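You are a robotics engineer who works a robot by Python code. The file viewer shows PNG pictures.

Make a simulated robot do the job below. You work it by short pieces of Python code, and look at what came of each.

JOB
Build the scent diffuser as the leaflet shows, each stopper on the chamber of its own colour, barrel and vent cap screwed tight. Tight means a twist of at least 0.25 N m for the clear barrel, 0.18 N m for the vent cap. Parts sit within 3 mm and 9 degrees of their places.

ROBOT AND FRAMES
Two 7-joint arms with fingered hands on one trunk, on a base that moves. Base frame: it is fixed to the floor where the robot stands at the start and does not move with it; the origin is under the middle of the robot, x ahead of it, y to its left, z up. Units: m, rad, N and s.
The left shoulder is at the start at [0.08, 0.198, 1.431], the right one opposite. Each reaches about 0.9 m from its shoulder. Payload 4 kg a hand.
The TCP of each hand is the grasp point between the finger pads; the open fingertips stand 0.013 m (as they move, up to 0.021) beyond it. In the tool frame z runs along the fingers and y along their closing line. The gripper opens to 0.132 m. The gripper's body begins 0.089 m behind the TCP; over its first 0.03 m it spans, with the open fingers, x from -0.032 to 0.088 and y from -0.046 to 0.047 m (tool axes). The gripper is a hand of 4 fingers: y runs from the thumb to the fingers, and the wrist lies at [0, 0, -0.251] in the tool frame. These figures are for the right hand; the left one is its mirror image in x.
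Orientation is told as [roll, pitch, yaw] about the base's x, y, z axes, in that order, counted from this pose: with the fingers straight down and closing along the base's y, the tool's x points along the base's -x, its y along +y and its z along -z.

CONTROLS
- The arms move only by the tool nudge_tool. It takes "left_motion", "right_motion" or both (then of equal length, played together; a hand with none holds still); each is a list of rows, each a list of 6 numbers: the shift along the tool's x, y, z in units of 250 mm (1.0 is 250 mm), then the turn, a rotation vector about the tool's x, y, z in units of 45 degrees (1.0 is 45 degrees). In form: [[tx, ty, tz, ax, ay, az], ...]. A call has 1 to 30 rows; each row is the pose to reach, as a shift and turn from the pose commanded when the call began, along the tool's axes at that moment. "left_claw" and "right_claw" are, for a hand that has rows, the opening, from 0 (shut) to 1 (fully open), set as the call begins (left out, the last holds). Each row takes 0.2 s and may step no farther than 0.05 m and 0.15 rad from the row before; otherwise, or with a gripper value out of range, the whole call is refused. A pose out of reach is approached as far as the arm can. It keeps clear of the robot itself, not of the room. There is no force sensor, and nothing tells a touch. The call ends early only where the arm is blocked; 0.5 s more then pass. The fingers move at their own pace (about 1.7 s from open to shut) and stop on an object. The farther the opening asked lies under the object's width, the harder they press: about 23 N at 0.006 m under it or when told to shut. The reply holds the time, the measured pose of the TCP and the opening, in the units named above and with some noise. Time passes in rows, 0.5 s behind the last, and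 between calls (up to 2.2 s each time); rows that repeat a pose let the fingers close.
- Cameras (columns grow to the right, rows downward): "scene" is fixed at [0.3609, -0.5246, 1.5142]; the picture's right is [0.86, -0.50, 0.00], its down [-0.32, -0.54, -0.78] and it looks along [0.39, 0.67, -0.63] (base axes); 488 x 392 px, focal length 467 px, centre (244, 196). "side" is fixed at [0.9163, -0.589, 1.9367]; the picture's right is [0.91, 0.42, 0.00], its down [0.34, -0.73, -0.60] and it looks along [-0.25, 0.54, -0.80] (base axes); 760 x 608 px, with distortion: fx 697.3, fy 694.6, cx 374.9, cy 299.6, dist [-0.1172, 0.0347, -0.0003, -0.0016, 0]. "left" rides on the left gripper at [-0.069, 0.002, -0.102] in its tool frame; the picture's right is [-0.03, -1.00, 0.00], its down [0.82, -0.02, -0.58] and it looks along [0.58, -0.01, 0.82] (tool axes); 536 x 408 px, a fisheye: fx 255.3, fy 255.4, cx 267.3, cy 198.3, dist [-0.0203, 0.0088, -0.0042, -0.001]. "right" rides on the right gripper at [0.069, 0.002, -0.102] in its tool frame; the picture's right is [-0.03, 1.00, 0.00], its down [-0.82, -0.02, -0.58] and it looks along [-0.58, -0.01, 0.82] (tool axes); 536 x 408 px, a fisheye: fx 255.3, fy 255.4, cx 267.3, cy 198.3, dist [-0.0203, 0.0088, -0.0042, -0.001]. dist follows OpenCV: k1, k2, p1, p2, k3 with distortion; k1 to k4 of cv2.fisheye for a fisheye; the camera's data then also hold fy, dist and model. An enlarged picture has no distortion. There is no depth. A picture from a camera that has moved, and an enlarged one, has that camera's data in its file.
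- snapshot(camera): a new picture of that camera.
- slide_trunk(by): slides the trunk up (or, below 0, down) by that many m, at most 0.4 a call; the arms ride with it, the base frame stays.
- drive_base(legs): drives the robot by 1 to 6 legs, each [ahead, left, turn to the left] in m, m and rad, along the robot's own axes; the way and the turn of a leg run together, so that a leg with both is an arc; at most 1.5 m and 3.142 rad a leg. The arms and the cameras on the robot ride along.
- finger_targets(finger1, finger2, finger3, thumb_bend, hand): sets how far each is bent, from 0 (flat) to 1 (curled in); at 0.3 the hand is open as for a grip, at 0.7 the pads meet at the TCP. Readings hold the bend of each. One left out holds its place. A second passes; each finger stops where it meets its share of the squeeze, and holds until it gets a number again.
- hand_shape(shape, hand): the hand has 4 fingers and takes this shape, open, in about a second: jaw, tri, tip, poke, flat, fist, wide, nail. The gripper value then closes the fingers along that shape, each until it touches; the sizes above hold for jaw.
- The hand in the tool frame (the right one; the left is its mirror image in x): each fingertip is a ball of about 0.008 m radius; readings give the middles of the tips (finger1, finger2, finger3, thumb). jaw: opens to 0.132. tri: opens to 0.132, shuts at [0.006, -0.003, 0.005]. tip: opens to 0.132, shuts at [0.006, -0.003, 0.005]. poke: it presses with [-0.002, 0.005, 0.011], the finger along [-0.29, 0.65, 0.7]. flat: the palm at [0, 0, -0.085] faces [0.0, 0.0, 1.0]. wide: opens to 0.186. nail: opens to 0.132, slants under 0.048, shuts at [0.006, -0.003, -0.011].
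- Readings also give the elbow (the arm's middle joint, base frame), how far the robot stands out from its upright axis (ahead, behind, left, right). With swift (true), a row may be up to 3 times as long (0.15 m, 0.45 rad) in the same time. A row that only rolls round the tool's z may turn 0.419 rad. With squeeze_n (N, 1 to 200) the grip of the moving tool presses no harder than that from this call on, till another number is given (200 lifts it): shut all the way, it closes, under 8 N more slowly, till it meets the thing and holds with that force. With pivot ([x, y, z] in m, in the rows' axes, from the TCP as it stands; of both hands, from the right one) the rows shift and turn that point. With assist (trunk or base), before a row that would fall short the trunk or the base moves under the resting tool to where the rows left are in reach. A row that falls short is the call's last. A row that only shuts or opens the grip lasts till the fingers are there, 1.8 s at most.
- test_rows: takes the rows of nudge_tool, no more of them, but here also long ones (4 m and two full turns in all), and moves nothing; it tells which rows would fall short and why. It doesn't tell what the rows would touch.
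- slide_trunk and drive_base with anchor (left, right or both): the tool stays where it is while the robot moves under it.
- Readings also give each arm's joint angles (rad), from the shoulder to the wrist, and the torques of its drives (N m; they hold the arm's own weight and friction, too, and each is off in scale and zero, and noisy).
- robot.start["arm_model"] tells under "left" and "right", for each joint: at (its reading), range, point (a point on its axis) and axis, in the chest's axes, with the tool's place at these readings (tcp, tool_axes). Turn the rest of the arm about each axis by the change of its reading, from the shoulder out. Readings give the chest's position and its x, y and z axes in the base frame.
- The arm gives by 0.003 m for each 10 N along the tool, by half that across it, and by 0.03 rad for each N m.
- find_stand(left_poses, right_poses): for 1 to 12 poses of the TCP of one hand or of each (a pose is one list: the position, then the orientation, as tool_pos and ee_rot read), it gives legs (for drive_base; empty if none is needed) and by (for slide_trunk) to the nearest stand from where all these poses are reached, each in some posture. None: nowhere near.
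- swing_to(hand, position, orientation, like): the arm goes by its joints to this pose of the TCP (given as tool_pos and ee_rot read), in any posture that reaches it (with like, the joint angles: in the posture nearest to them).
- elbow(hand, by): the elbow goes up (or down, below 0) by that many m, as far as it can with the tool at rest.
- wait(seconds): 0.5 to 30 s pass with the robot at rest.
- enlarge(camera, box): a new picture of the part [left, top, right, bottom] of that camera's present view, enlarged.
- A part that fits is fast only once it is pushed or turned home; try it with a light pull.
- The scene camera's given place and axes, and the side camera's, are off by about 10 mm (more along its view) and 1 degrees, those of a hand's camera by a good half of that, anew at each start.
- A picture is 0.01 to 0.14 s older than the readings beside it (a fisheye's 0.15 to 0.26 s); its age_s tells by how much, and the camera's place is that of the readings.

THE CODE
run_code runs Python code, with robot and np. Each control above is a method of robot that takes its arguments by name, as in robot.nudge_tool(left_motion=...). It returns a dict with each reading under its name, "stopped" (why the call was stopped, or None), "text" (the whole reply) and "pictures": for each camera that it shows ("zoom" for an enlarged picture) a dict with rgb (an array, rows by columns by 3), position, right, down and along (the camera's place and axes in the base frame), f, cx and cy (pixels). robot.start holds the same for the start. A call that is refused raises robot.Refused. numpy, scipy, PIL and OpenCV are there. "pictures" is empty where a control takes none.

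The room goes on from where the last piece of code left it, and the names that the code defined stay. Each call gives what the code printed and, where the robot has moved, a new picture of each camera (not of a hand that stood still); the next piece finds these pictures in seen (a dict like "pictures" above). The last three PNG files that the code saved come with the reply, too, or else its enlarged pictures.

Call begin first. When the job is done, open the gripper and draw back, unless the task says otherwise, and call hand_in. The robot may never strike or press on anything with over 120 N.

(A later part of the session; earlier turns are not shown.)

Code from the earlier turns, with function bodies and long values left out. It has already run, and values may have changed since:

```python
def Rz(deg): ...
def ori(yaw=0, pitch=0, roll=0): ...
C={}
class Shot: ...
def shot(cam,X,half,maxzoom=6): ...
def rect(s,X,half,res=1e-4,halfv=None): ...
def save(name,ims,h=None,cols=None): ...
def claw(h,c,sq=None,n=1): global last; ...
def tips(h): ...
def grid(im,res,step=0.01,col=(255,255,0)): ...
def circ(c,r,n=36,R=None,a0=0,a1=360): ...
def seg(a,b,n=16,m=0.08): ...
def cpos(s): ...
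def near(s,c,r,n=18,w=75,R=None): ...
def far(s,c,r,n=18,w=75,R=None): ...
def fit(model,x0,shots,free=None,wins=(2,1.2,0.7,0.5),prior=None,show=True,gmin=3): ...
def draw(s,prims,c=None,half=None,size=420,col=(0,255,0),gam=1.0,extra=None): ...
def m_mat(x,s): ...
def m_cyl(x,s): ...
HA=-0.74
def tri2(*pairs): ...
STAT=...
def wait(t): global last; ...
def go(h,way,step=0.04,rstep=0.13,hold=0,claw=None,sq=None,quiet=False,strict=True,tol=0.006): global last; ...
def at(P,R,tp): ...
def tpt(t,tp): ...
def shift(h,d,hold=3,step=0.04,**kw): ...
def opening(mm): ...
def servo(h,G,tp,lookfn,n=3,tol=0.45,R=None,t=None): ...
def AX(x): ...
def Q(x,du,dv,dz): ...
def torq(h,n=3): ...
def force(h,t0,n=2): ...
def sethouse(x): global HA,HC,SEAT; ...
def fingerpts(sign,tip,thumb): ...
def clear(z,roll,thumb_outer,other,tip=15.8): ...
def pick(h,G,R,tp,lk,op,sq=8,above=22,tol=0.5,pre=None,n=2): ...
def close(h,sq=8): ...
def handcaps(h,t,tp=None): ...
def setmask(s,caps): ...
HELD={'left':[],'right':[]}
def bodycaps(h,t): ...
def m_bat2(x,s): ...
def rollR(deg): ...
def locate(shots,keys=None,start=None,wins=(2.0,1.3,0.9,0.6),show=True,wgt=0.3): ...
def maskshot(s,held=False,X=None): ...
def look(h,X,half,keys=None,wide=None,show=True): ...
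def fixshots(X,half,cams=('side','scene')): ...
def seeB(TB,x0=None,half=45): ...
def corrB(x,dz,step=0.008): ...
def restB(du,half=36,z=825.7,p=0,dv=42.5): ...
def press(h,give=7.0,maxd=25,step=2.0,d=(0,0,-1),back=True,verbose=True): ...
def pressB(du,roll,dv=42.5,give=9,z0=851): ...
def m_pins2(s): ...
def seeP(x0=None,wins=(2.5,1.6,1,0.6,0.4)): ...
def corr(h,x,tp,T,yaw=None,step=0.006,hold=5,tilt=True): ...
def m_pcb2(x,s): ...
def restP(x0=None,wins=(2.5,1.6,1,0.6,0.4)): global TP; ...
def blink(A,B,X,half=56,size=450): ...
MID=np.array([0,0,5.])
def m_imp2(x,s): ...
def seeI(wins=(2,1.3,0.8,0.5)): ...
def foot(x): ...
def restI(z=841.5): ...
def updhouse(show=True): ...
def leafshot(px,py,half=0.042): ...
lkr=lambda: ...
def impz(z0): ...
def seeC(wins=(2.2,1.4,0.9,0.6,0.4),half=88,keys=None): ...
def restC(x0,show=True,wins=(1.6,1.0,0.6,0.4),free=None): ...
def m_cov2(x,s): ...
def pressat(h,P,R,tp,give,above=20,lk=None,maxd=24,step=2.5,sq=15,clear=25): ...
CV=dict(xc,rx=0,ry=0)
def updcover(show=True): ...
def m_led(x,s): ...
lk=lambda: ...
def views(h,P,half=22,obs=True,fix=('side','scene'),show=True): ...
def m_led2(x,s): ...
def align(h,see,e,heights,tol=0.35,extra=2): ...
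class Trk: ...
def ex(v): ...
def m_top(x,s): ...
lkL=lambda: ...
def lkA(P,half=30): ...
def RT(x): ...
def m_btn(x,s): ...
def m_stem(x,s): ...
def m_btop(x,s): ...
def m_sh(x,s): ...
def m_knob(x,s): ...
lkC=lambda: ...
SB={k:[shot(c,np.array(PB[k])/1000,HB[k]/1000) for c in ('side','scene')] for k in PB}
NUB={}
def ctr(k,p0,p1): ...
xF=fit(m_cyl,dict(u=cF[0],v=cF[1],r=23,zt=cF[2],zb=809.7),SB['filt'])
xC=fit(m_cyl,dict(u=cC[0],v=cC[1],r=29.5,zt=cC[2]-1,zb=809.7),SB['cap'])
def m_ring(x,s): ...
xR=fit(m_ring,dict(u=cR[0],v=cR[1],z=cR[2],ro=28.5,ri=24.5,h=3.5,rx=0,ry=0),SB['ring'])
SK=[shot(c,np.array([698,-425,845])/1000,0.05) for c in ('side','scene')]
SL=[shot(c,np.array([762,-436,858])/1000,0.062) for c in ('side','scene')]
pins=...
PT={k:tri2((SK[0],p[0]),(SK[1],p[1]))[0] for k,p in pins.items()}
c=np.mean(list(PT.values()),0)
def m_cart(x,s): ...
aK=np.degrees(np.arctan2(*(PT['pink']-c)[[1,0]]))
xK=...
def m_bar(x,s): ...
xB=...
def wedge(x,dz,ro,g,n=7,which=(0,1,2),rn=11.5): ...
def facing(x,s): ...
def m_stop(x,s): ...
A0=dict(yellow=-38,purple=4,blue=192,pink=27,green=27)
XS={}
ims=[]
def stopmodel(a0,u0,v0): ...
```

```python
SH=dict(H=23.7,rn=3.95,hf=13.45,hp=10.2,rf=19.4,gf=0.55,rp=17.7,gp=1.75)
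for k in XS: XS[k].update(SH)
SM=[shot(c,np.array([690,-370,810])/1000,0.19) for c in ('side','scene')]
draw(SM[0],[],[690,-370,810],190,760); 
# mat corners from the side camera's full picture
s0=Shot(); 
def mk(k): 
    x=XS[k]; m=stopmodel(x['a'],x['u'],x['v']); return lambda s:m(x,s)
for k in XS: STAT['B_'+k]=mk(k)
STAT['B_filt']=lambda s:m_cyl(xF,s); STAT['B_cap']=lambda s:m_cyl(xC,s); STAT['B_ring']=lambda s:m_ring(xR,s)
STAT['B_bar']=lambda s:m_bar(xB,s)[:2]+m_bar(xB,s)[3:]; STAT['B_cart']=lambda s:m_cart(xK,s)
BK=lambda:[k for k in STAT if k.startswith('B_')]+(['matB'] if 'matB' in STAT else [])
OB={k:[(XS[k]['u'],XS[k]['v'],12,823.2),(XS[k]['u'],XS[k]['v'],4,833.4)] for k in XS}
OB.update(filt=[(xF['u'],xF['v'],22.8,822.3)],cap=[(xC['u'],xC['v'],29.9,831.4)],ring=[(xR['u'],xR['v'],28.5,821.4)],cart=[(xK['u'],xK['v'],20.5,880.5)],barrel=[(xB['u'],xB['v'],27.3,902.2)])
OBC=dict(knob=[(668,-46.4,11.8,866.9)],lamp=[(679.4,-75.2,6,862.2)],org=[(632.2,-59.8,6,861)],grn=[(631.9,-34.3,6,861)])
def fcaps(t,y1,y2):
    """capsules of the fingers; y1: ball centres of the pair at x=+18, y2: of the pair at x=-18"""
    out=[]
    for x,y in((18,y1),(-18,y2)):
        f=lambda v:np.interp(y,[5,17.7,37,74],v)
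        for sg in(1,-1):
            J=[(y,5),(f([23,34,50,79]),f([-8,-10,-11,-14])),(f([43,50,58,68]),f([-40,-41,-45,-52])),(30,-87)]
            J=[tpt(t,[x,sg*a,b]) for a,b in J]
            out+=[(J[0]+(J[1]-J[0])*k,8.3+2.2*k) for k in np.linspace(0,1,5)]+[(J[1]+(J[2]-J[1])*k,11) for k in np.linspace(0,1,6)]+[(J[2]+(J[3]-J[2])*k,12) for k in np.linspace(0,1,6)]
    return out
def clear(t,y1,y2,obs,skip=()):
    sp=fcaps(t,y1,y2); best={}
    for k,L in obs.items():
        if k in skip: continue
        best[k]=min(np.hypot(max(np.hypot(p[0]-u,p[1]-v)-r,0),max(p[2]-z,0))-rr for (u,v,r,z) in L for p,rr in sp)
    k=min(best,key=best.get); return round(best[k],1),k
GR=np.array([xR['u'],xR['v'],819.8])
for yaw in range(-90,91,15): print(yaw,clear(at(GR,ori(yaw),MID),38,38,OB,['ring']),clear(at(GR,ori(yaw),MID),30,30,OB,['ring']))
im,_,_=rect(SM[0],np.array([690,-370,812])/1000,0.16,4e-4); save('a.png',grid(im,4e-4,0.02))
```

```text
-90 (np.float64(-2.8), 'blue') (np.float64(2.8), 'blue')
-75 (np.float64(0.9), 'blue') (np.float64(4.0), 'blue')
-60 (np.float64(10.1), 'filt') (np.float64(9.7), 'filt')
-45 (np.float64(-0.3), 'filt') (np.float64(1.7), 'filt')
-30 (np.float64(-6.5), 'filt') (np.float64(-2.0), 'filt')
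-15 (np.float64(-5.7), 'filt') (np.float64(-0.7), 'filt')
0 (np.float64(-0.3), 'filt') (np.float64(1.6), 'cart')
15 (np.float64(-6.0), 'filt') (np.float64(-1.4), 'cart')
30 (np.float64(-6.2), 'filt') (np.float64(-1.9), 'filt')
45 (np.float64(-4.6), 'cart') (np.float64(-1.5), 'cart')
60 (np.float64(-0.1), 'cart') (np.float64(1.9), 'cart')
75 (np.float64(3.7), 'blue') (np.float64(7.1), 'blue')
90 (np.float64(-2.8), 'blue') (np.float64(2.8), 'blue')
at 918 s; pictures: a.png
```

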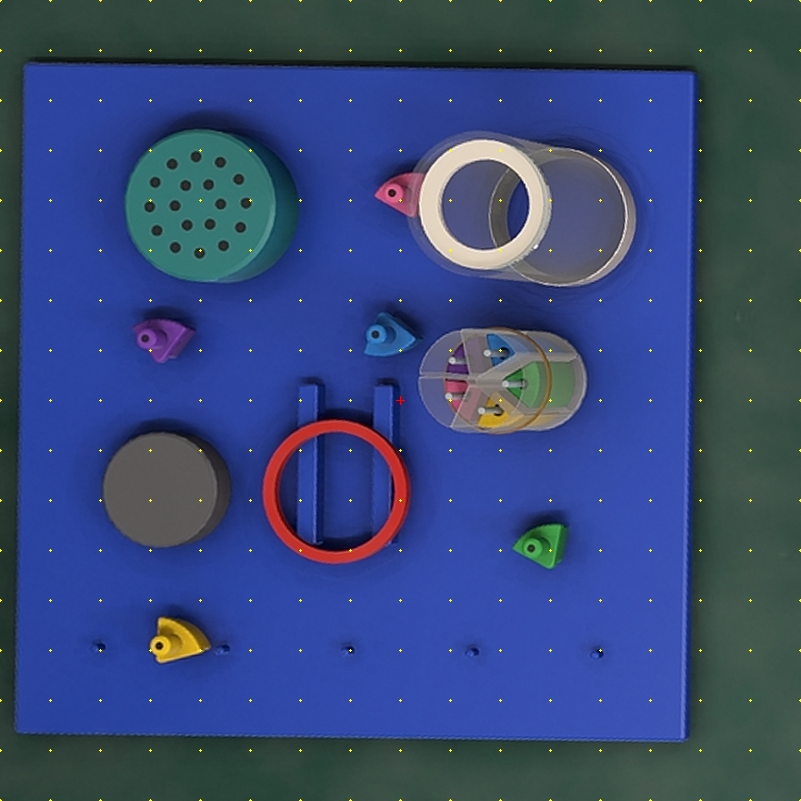

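```python
xM=fit(m_mat,dict(u=689.5,v=-353,z=809.7,hu=134,hv=134,a=-0.7),SM,free=['u','v','hu','hv','a'],wins=(4,2.5,1.5,1,0.7))
STAT['matB']=lambda s:m_mat(xM,s)
def lkB(P,half=30,skip=()): return lambda: look('right',P,half,[k for k in BK() if k not in skip]+['jig'],[(np.array([690,-360,815]),140)],show=False)
GR=np.array([xR['u'],xR['v'],820.2]); R=ori(-61.5)
go('right',[([0.50,-0.25,1.0],ori(0)),at(GR+[0,0,170],R,MID),at(GR+[0,0,70],R,MID)],claw=opening(53),hold=3,quiet=True)
LPARK=([0.48,-0.06,0.96],ori(180))
go('left',[(C['left'][0]+[0,0,0.05],None),([0.56,-0.03,0.98],ori(200)),LPARK],claw=1.0,hold=3)
S,t=look('right',GR,45,BK()+['jig'],[(np.array([690,-360,815]),140)],show=True)
save('a.png',[draw(S[0],m_ring(xR,S[0]),GR,45,500),draw(S[1],sum([STAT[k](S[1]) for k in BK()],[]),[690,-360,815],150,700)])
```

```text
u=689.17(±0.04) v=-350.56(±0.04) hu=134.52(±0.04) hv=134.35(±0.04) a=-0.74(±0.02) | inl 125/192 med 0.12
left pos [477.3 -61.4 958.5] dpos [-2.7 -1.4 -1.5] drot(deg) [0.29 0.   0.07] w 130.9
loc right [ 649.9 -345.8  896.9] -cmd [-4.1  2.1  1.7] [-0.09  0.08 -0.06] -meas [-0.4  1.1  1.2] [ 0.09 -0.02  0.06] inl 373/849
at 926 s; pictures: scene, right, left, side, a.png
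```

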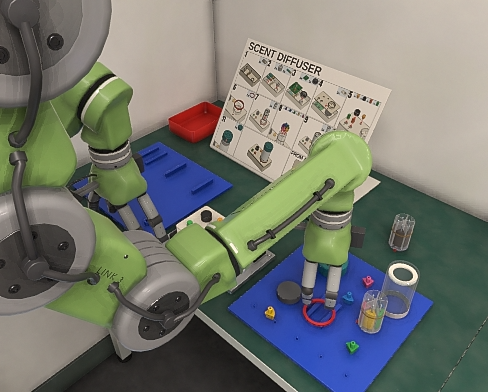

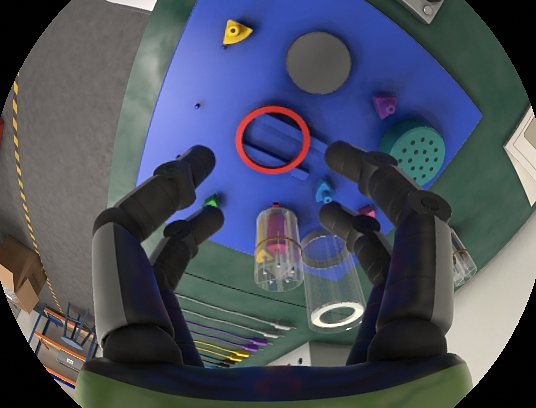

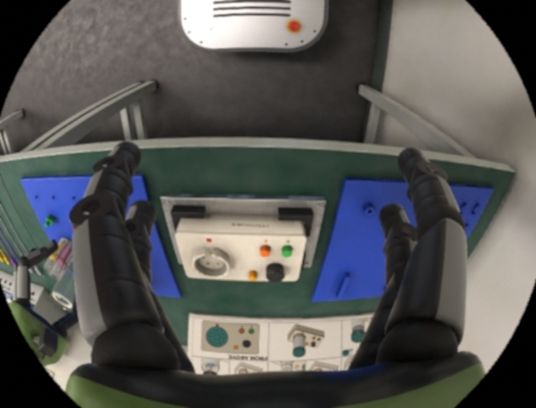

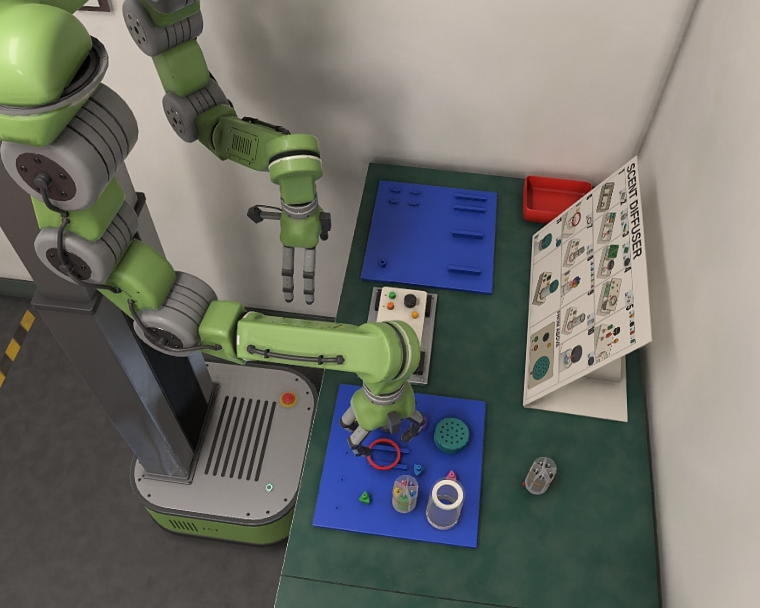

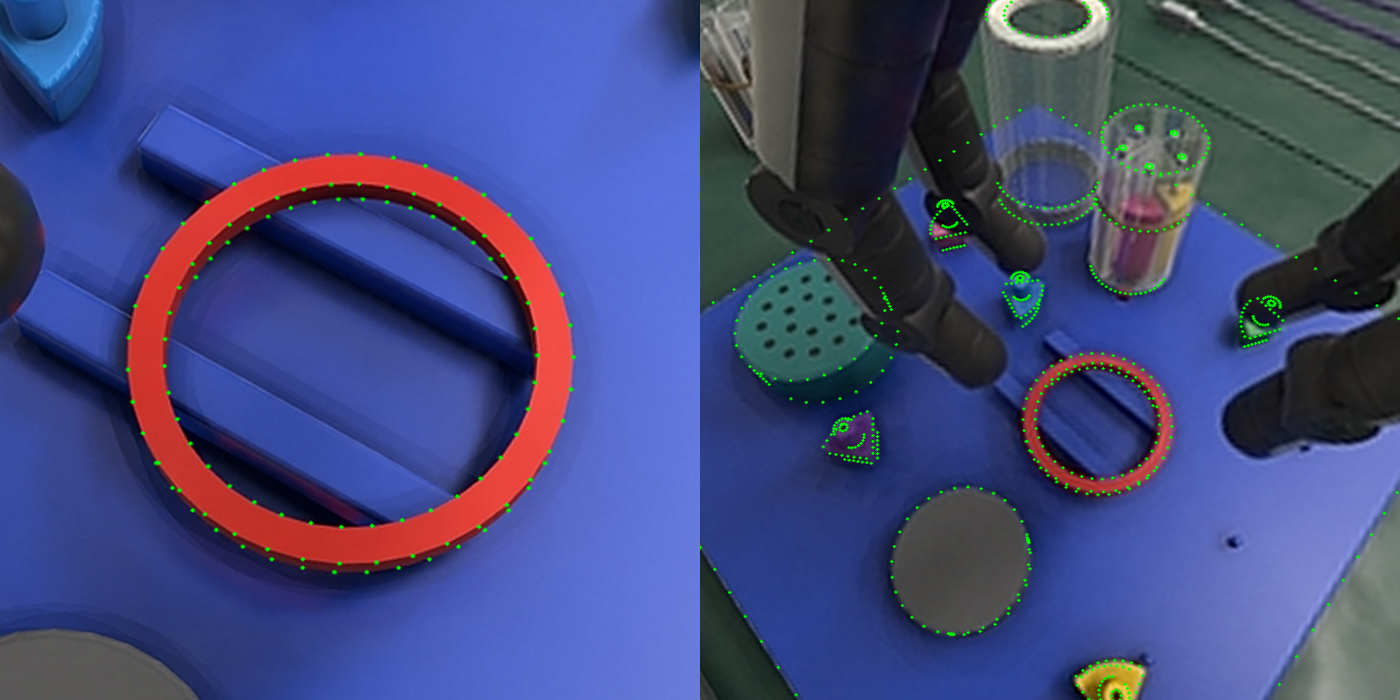

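```python
C['right'][0]=C['right'][0]+np.array([-3.9,1.6,1.2])/1000
print(tips('right'))
lk=lkB(GR,45)
go('right',[at(GR+[0,0,18],R,MID)],hold=4,quiet=True)
S,t=lk(); e=GR+[0,0,18]-tpt(t,MID); print(e.round(2)); shift('right',[e[0],e[1],0],hold=3)
S,t=lk(); e=GR+[0,0,18]-tpt(t,MID); print(e.round(2))
shift('right',[e[0]*0.7,e[1]*0.7,e[2]-12],step=0.006,hold=4)
S,t=lk(); e=GR-tpt(t,MID); print(e.round(2))
shift('right',[e[0]*0.7,e[1]*0.7,e[2]],step=0.004,hold=4)
t=servo('right',GR,MID,lk,n=1,tol=0.6)
S,t=lk(); F=fixshots(GR,50)
save('a.png',[draw(s,m_ring(xR,s),GR,55,520) for s in [S[0]]+F])
```

```text
[[17.5, 34.6, 6.2], [-18.2, 34.1, 3.8], [-17.8, -34.8, 5.2], [18.0, -34.2, 6.0]]
[-2.11 -0.08 -3.39]
[-0.4   1.01 -1.58]
[ 0.81  0.52 -5.34]
 err [-0.28 -0.92 -0.2 ]
 err [0.15 0.08 0.28]
at 933 s; pictures: scene, right, side, a.png
```

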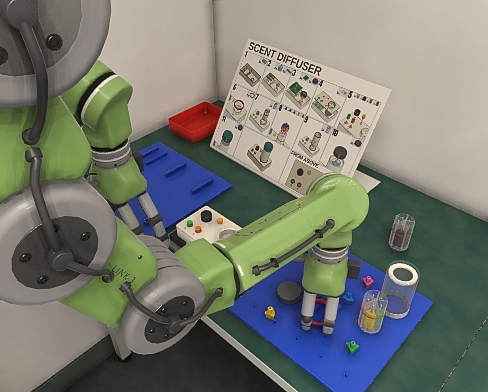

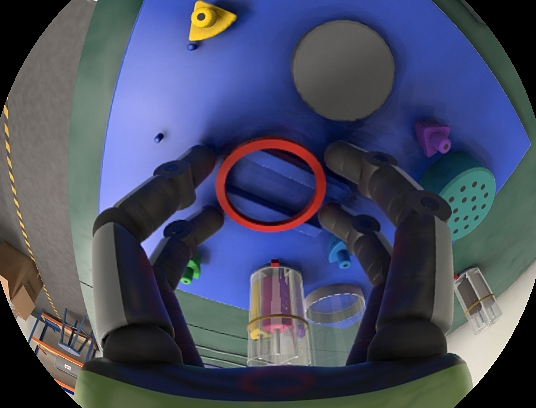

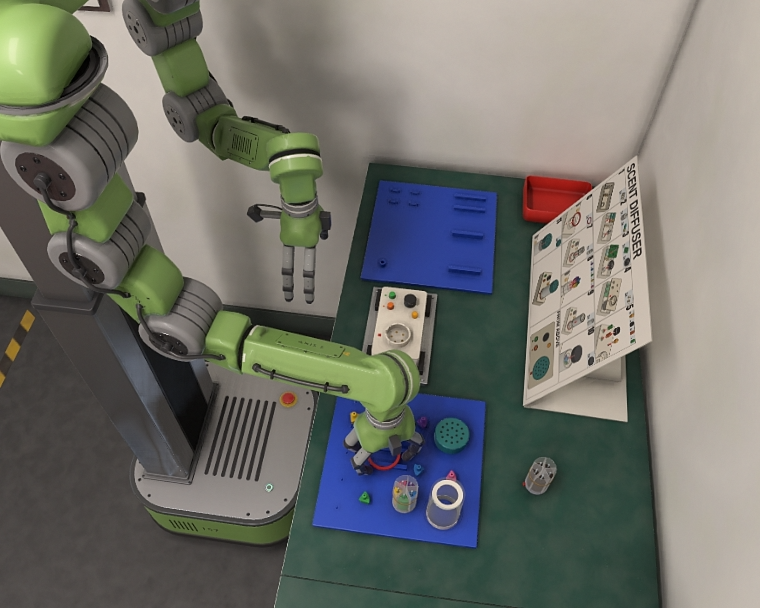

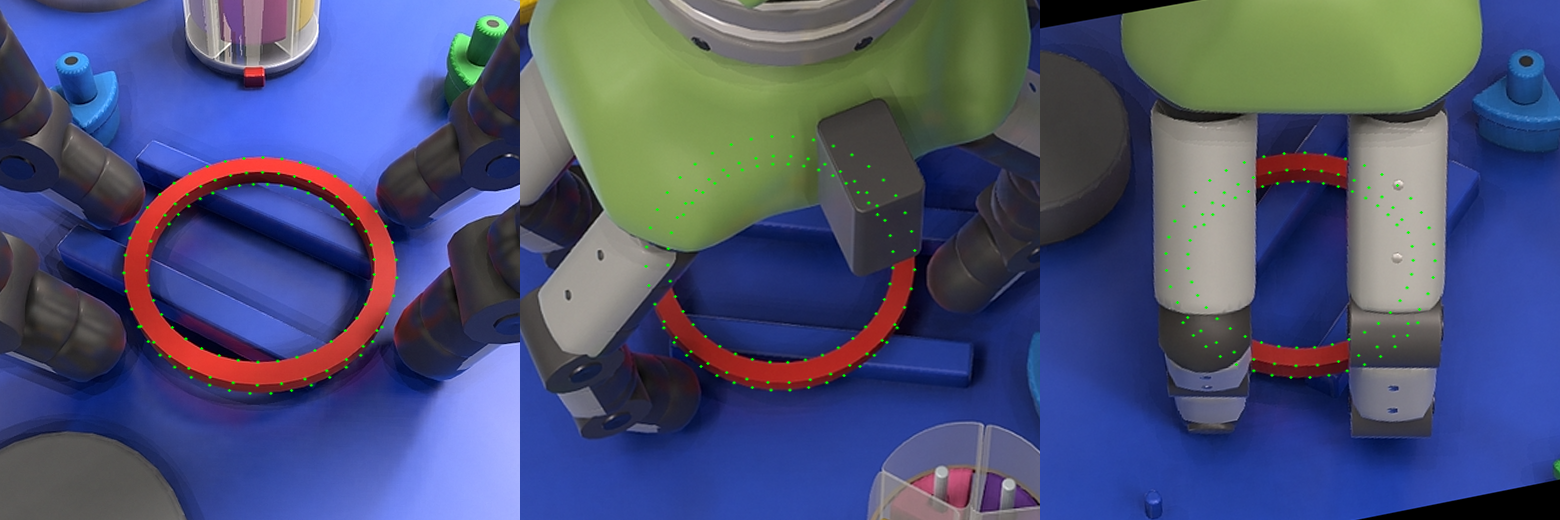

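```python
shift('right',[0,0,-0.5],hold=3)
close('right',10)
lk=lkB(GR,45,skip=['B_ring']); del STAT['B_ring']; del OB['ring']
S,t=lk()
def m_rg(x,s):
    """origin: middle of the ring's underside"""
    return m_ring(dict(x,z=x['z']+4.12,ro=28.45,ri=23.83,h=4.12),s)
xr=fit(m_rg,dict(u=xR['u'],v=xR['v'],z=817.22,rx=0,ry=0,a=0),[S[0]]+fixshots(GR,45),free=['u','v','z','rx','ry'],wins=(1.5,1,0.6))
trk=Trk('right',m_rg,xr,t,(0,0,0),Q(CV,-0.05,-35.94,13),cams=(0,1,2,3),half=42,mid=2,prior=dict(rx=2,ry=2))
shift('right',[0,0,20],step=0.004,hold=4)
S,t=lkB(GR+[0,0,20],45)(); V=[S[0]]+fixshots(GR+[0,0,20],45)
xr=fit(m_rg,trk.guess(t),V,free=['u','v','z','rx','ry'],wins=(1.5,1,0.6)); trk.keep(xr,t); print(trk.tp,tips('right'))
save('a.png',[draw(s,m_rg(xr,s),GR+[0,0,20],50,520) for s in V])
```

```text
closed 0.0397 [[18.1, 27.5, 5.3], [-18.4, 28.4, 5.4], [-17.7, -27.8, 5.5], [19.0, -26.9, 5.1]]
u=654.61(±0.05) v=-348.01(±0.04) z=818.13(±0.08) rx=0.15(±0.21) ry=-0.64(±0.18) | inl 177/336 med 0.08
u=653.39(±0.05) v=-349.07(±0.04) z=839.07(±0.08) rx=0.19(±0.24) ry=-0.92(±0.19) | inl 162/336 med 0.08
[-0.6509  0.0248  6.2061] [[18.1, 27.5, 5.3], [-18.4, 28.4, 5.4], [-17.7, -27.8, 5.5], [19.0, -26.9, 5.1]]
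at 938 s; pictures: scene, right, side, a.png
```

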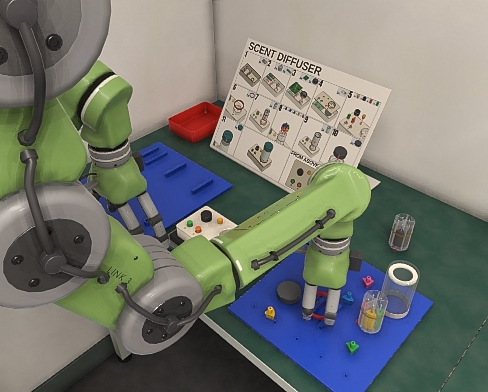

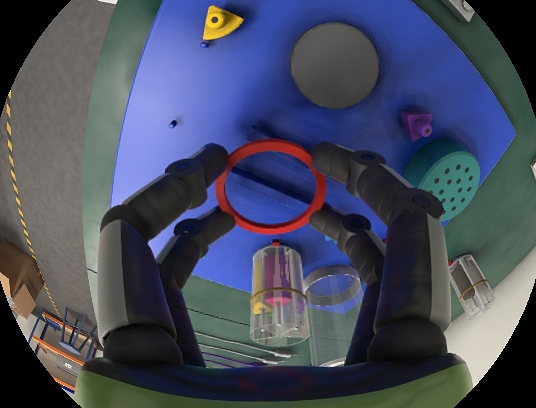

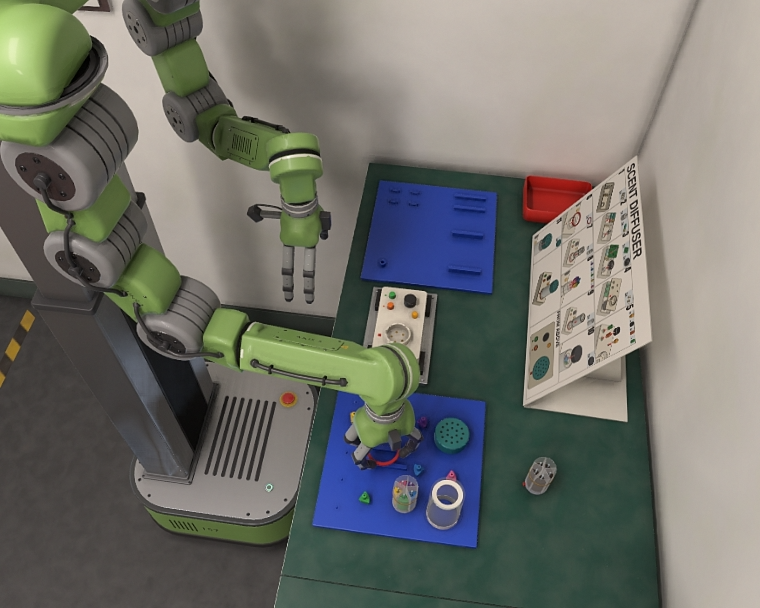

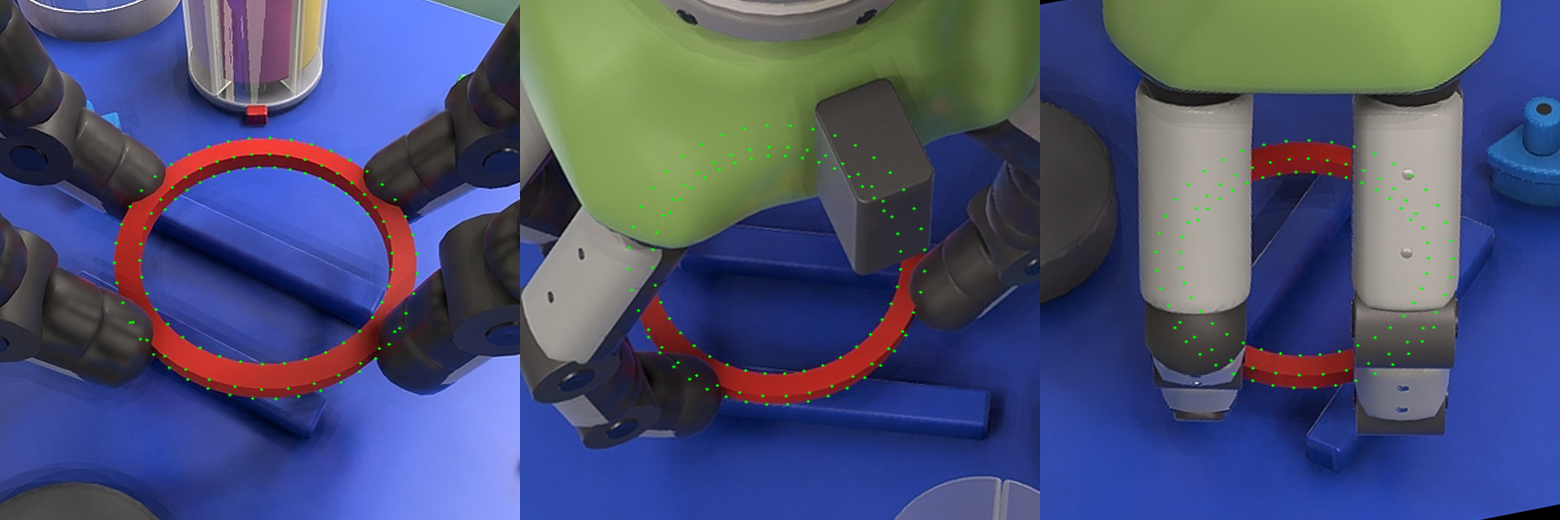

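```python
shift('right',[0,0,80],hold=0)
F=updcover()
TS=Q(CV,-0.05,-35.94,13); trk.T=TS
HELD['right']=[(trk.tp+26*np.array([np.cos(a),np.sin(a),0])-[0,0,2],trk.tp+26*np.array([np.cos(a+0.785),np.sin(a+0.785),0])-[0,0,2],6) for a in np.arange(8)*0.785]
R=ori(-90+HA)
print(clear(at(TS-[0,0,6],R,trk.tp),34,34,OBC))
go('right',[at(TS+[0,0,55],R,trk.tp),at(TS+[0,0,14],R,trk.tp)],step=0.03,hold=5,quiet=True)
e=trk(wins=(2,1.3,0.8,0.5))
corr('right',trk.x,trk.tp,TS+[0,0,7]); e=trk()
e=align('right',trk,e,[3],tol=0.3)
```

```text
u=653.45(±0.07) v=-90.68(±0.07) a=-0.84(±0.08) | inl 111/302 med 0.08
(np.float64(19.8), 'lamp')
tip-target [ 2.19  0.71 15.16] tilt -0.2 -0.5  inhand [-0.8  0.5  6.2] give [1.7 0.9 1.2]
tip-target [ 0.9  -0.25  6.94] tilt -0.2 0.3  inhand [-0.7  0.5  6.2] give [2.6 0.5 1.1]
tip-target [-0.02 -0.28  1.92] tilt 0.2 0.3  inhand [-0.5  0.7  5.7] give [ 2.3  0.  -0.4]
at 946 s; pictures: scene, right, side, a.png
```

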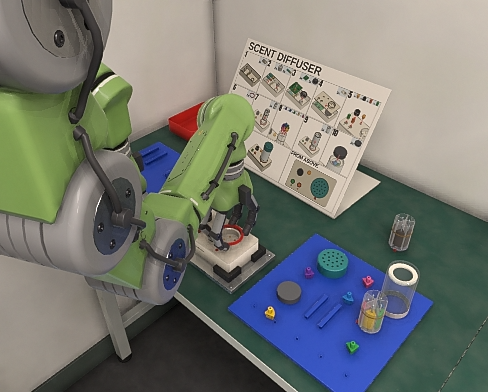

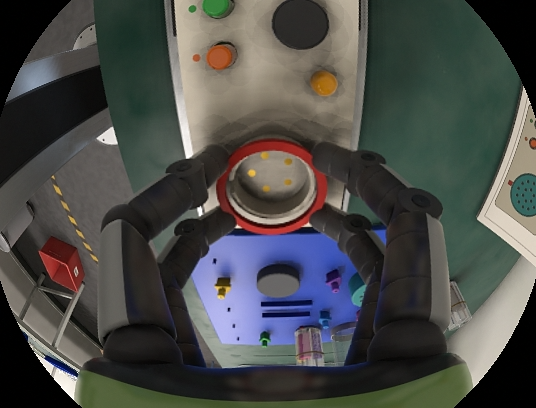

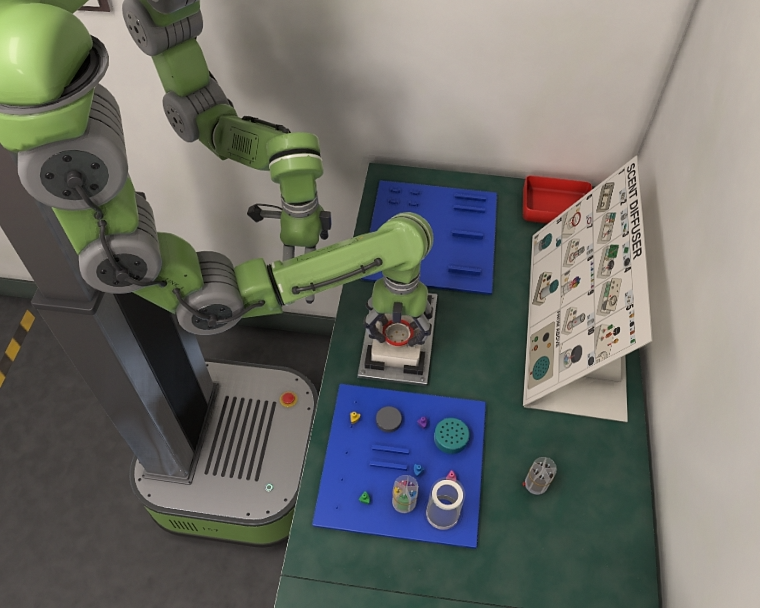

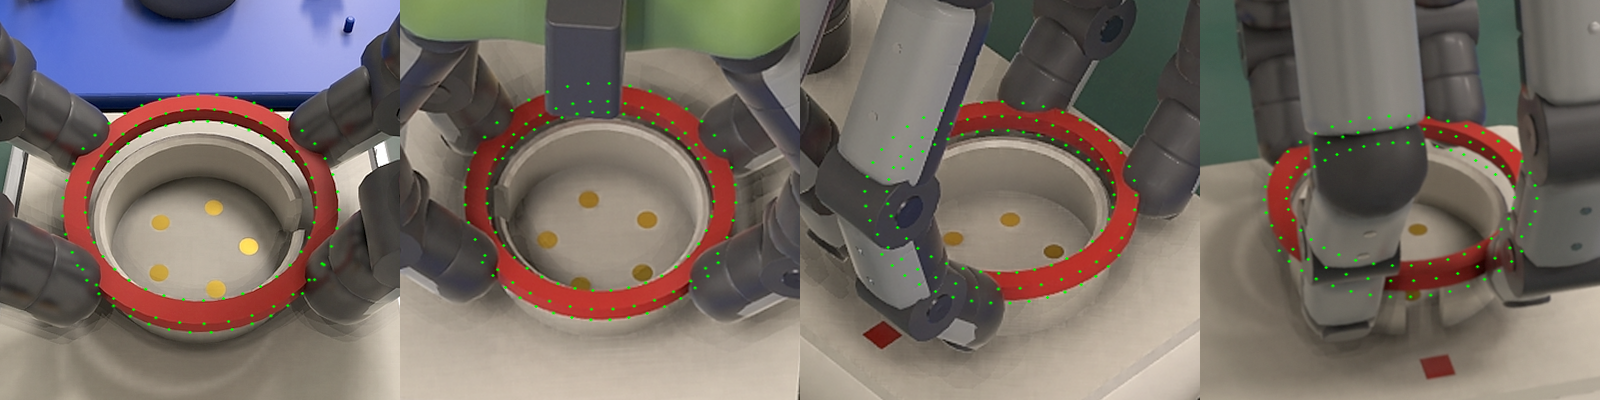

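```python
t0=torq('right',2)
shift('right',[0,0.2,-3.2],step=0.001,hold=4); print(force('right',t0).round(1)); e=trk()
shift('right',[0,0,-2],step=0.001,hold=4); print(force('right',t0).round(1)); e=trk()
```

```text
[-1.1 -1.7 -0.9  0.2 -0.2 -0. ]
tip-target [-0.14 -1.11  0.57] tilt -0.0 -0.4  inhand [-0.   0.3  5.4] give [ 2.5 -1.5  1.1]
[-1.8 -3.1 -0.5  0.1 -0.3  0. ]
tip-target [ 0.01 -0.63 -2.08] tilt 0.3 0.8  inhand [-0.7  0.4  6.2] give [ 2.6 -0.3  1.2]
at 952 s; pictures: scene, right, side, a.png
```

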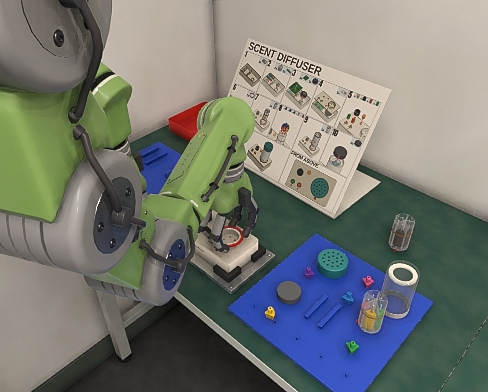

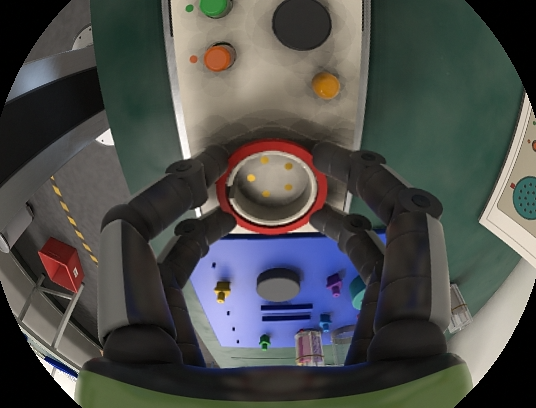

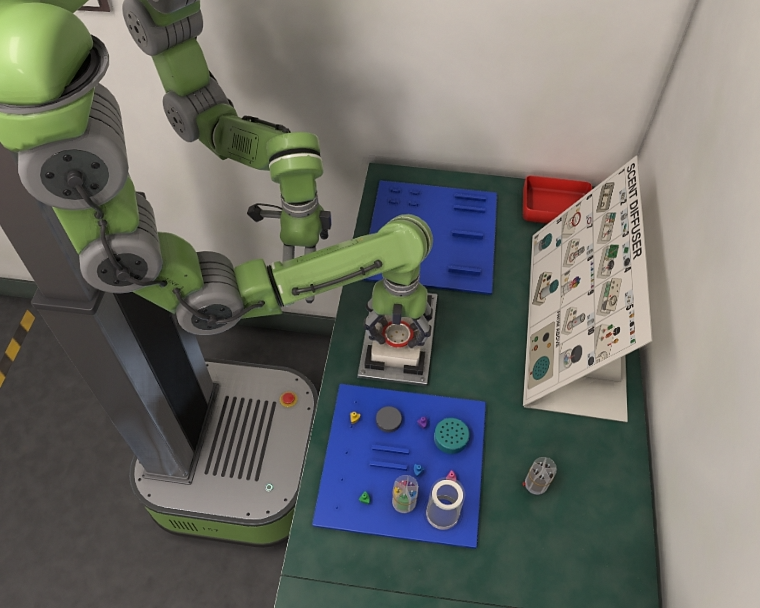

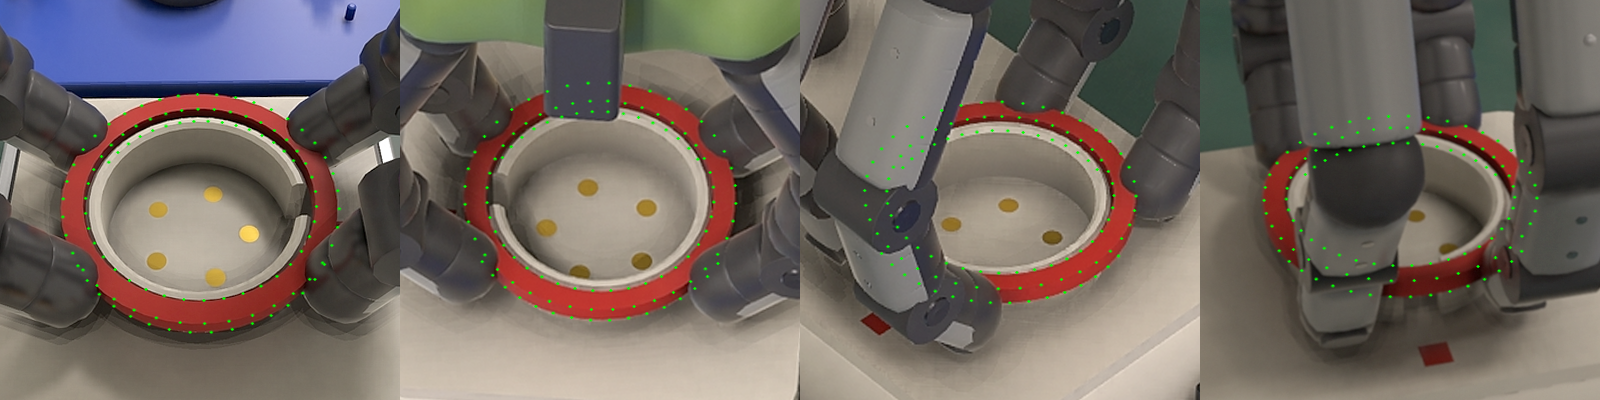

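```python
for i in range(2):
    shift('right',[0,0.3 if i==0 else 0,-2],step=0.001,hold=4); print(force('right',t0).round(1))
e=trk()
claw('right',opening(54)); wait(0.5); HELD['right']=[]
shift('right',[0,0,45],step=0.008,hold=3)
P=TS-[0,0,8]; V,t=views('right',P,42,show=True)
def m_rg2(x,s): return [circ(Q(x,0,0,4.12),28.45,40,RT(x)),near(s,Q(x,0,0,0),28.45,16,60,RT(x))]
xr=fit(m_rg2,dict(u=TS[0],v=TS[1],z=851.4,rx=0,ry=0),V,wins=(2.5,1.5,0.8,0.5))
save('a.png',[draw(s,m_rg2(xr,s),P,42,420,gam=0.8) for s in V])
```

```text
[-1.7 -2.7 -0.6 -0.1 -0.2 -0. ]
[-0.6 -2.9 -3.  -0.1  0.  -0. ]
tip-target [ 0.34 -0.42 -5.26] tilt 0.9 0.1  inhand [-0.5  0.4  5.8] give [ 2.9 -0.6  1.6]
loc right [ 651.1 -127.8  908.3] -cmd [ 1.2 -1.8  0.1] [ 0.18 -0.01  0.14] -meas [-0.6  1.3  0.4] [ 0.1  -0.07 -0.04] inl 221/365
u=653.40(±0.05) v=-126.47(±0.06) z=851.30(±0.07) rx=0.27(±0.24) ry=-0.14(±0.22) | inl 167/224 med 0.10
at 961 s; pictures: scene, right, side, a.png
```

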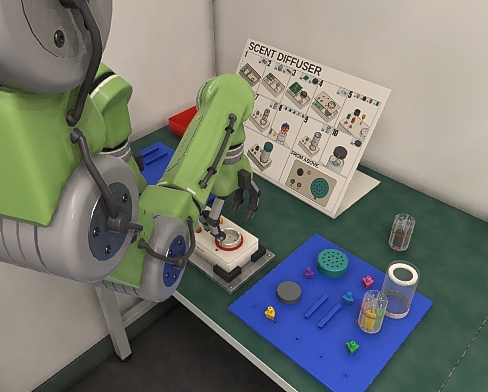

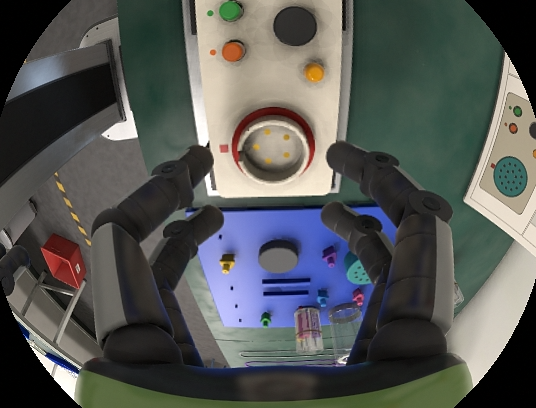

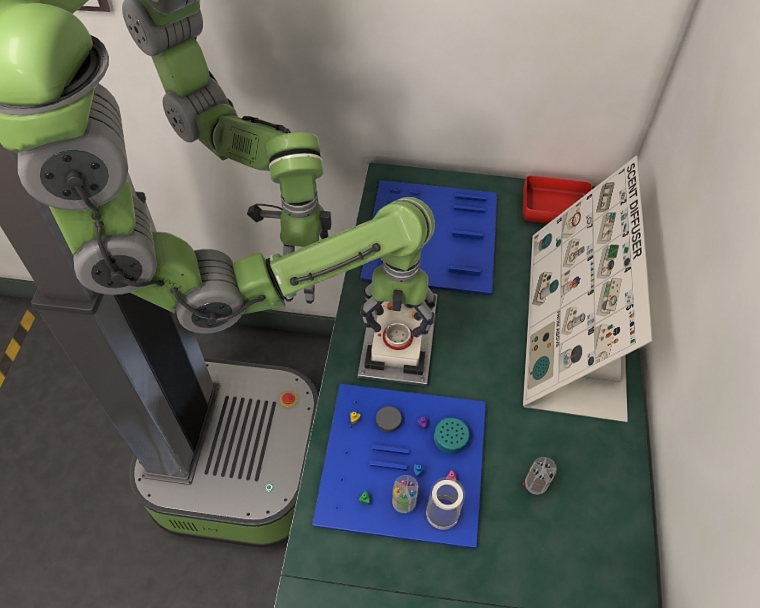

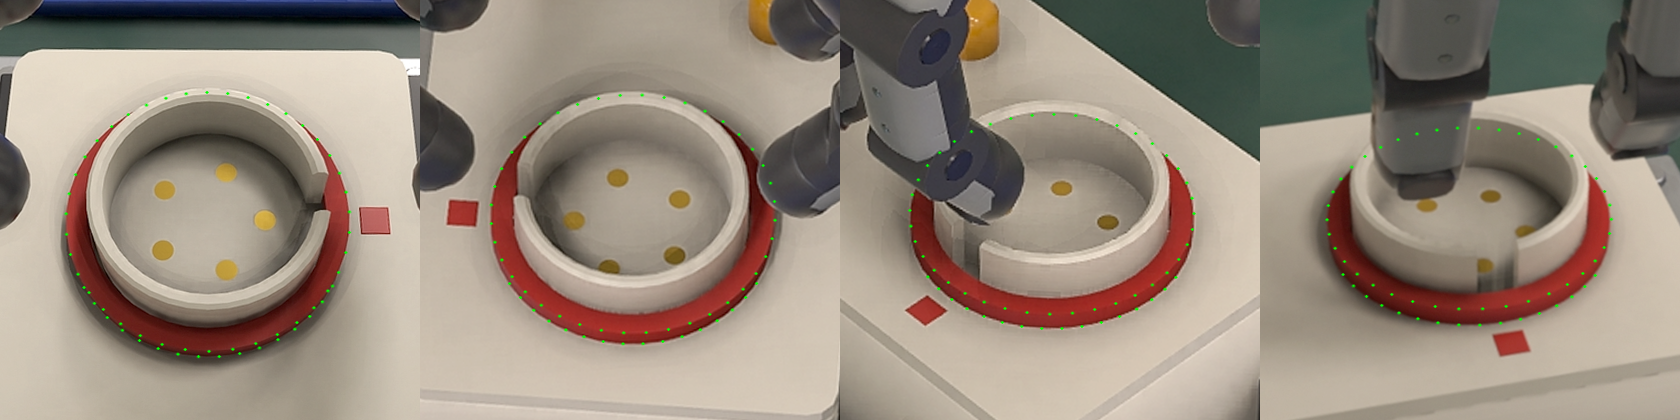

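```python
def m_notch(x,s):
    Ra=Rz(x['a']); c=np.array([x['u'],x['v'],x['z']]); P=[circ(c,23.39,16,Ra,20,340)] if s.cam=='right' else []
    for sg in(1,-1): P.append(seg(c+Ra@[21.9,sg*x['w'],0],c+Ra@[23.2,sg*x['w'],0],3)); 
    for k in range(5): P.append(circ(c+Ra@[11.5*np.cos(k*1.2566),11.5*np.sin(k*1.2566),x['hd']-13],x['rd'],10))
    return P
xn=fit(m_notch,dict(u=TS[0],v=TS[1],z=TS[2],a=179.2,w=3.6,hd=0.2,rd=2.1),V[:2],free=['u','v','a','w','hd','rd'],wins=(1.3,0.8,0.5))
im0=[draw(s,m_notch(xn,s),TS-[10,0,5],20,450,gam=0.8) for s in (V[0],V[1],V[3])]
STAT['ring']=lambda s:[near(s,[xr['u'],xr['v'],851.3],28.45,16,60)]
GK=np.array([xK['u'],xK['v'],866.0])
for yaw in range(-70,31,10): print(yaw,clear(at(GK,ori(yaw),MID),27,27,OB,['cart']),end=' ')
R=ori(-15)
go('right',[(C['right'][0]+[0,0,0.07],None),at(GK+[0,0,110],R,MID),at(GK+[0,0,50],R,MID)],claw=opening(38),hold=4,quiet=True)
S,t=look('right',GK-[0,0,20],50,BK()+['jig'],[(np.array([690,-360,815]),140)],show=True)
save('a.png',im0+[draw(S[0],m_cart(xK,S[0]),GK-[0,0,20],45,450)])
```

```text
u=653.10(±0.04) v=-126.72(±0.03) a=179.21(±0.16) w=3.52(±0.12) hd=0.07(±0.07) rd=2.10(±0.03) | inl 123/128 med 0.04
-70 (np.float64(-11.0), 'barrel') -60 (np.float64(-11.0), 'barrel') -50 (np.float64(-5.9), 'barrel') -40 (np.float64(1.6), 'barrel') -30 (np.float64(8.5), 'barrel') -20 (np.float64(13.8), 'barrel') -10 (np.float64(19.4), 'barrel') 0 (np.float64(14.2), 'barrel') 10 (np.float64(8.9), 'barrel') 20 (np.float64(2.2), 'barrel') 30 (np.float64(-5.4), 'barrel') loc right [ 699.8 -428.2  922.4] -cmd [ 1.7 -3.3  1.4] [ 0.05 -0.1   0.05] -meas [ 1.  -0.6 -0.1] [ 0.05 -0.1  -0.08] inl 414/878
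at 965 s; pictures: scene, right, side, a.png
```

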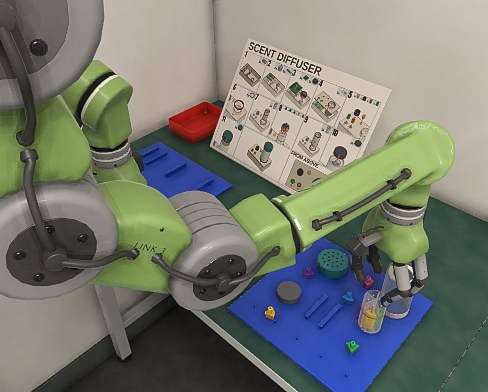

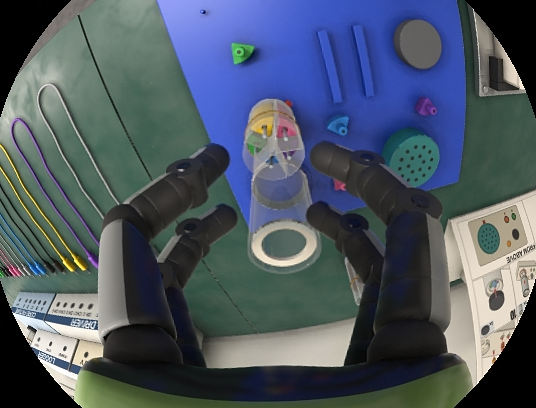

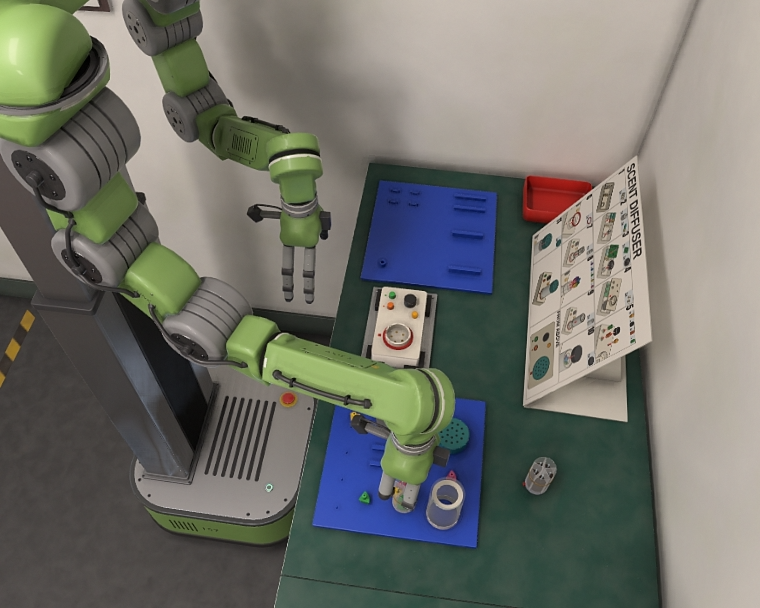

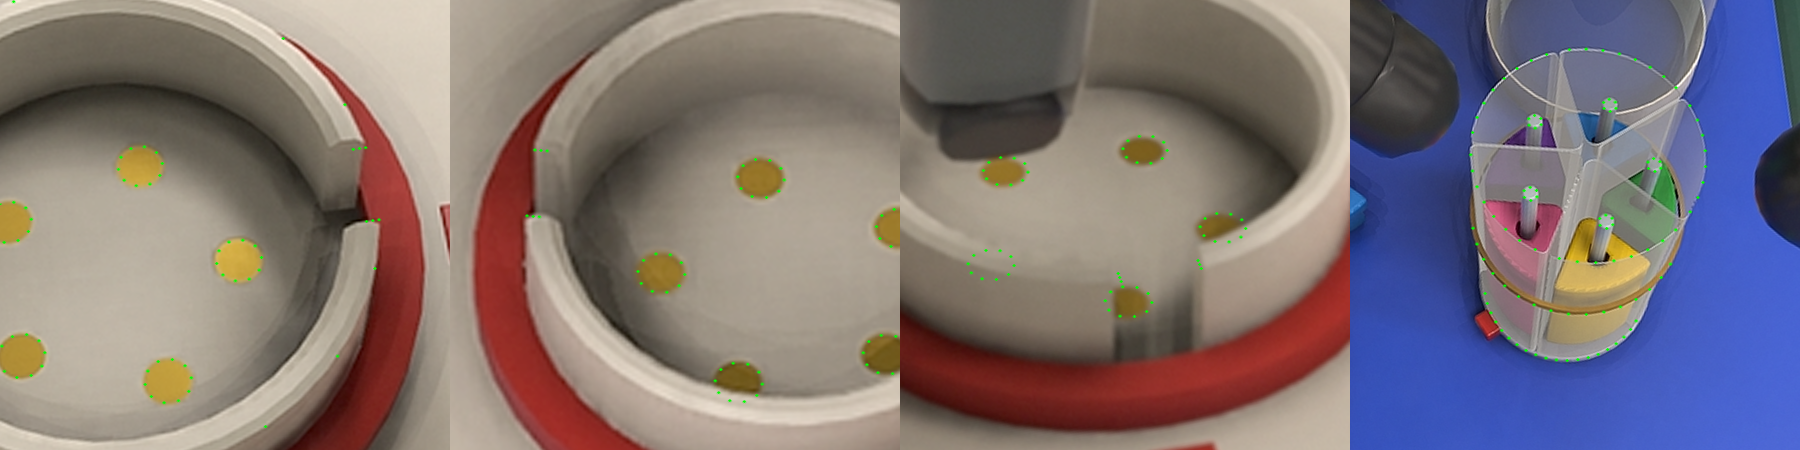

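```python
e=GK+[0,0,50]-tpt(t,MID); shift('right',[e[0],e[1],0],hold=2); shift('right',[0,0,e[2]-50],step=0.012,hold=4)
lk=lkB(GK-[0,0,20],50)
t=servo('right',GK,MID,lk,n=2,tol=0.6)
S,t=lk()
def m_key(x,s):
    Ra=AX(x); ak=x.get('ak',0); Rk=Ra@Rz(ak); c=Q(x,0,0,0); p=lambda r,w,z:c+Rk@[r,w,z]
    return [seg(p(20.2,sg*x['kw'],x['kh']),p(x['kr'],sg*x['kw'],x['kh']),4,0.15) for sg in(1,-1)]+[seg(p(x['kr'],-x['kw'],x['kh']),p(x['kr'],x['kw'],x['kh']),5,0.15),seg(p(x['kr'],-x['kw'],x['k0']),p(x['kr'],x['kw'],x['k0']),5,0.15)]
xKey=fit(m_key,dict(xK,ak=0,kw=2.4,kh=4.5,kr=22.5,k0=0.3),[S[0],SK[1]],free=['ak','kw','kh','kr','k0'],wins=(1.5,1,0.6,0.4))
Pk=Q(xK,21,0,2)
save('a.png',[draw(s,m_key(xKey,s),Pk,10,400,gam=0.8) for s in (S[0],SK[1])]+[draw(S[0],m_cart(xK,S[0]),GK-[0,0,10],55,400)])
```

```text
err [ 0.14 -0.54  0.88]
 err [-0.18 -0.86  1.52]
 err [-0.35 -1.13 -0.64]
ak=-1.35(±0.41) kw=2.84(±0.06) kh=3.39(±0.27) kr=22.93(±0.09) k0=3.19(±0.75) | inl 36/36 med 0.03
at 970 s; pictures: scene, right, side, a.png
```

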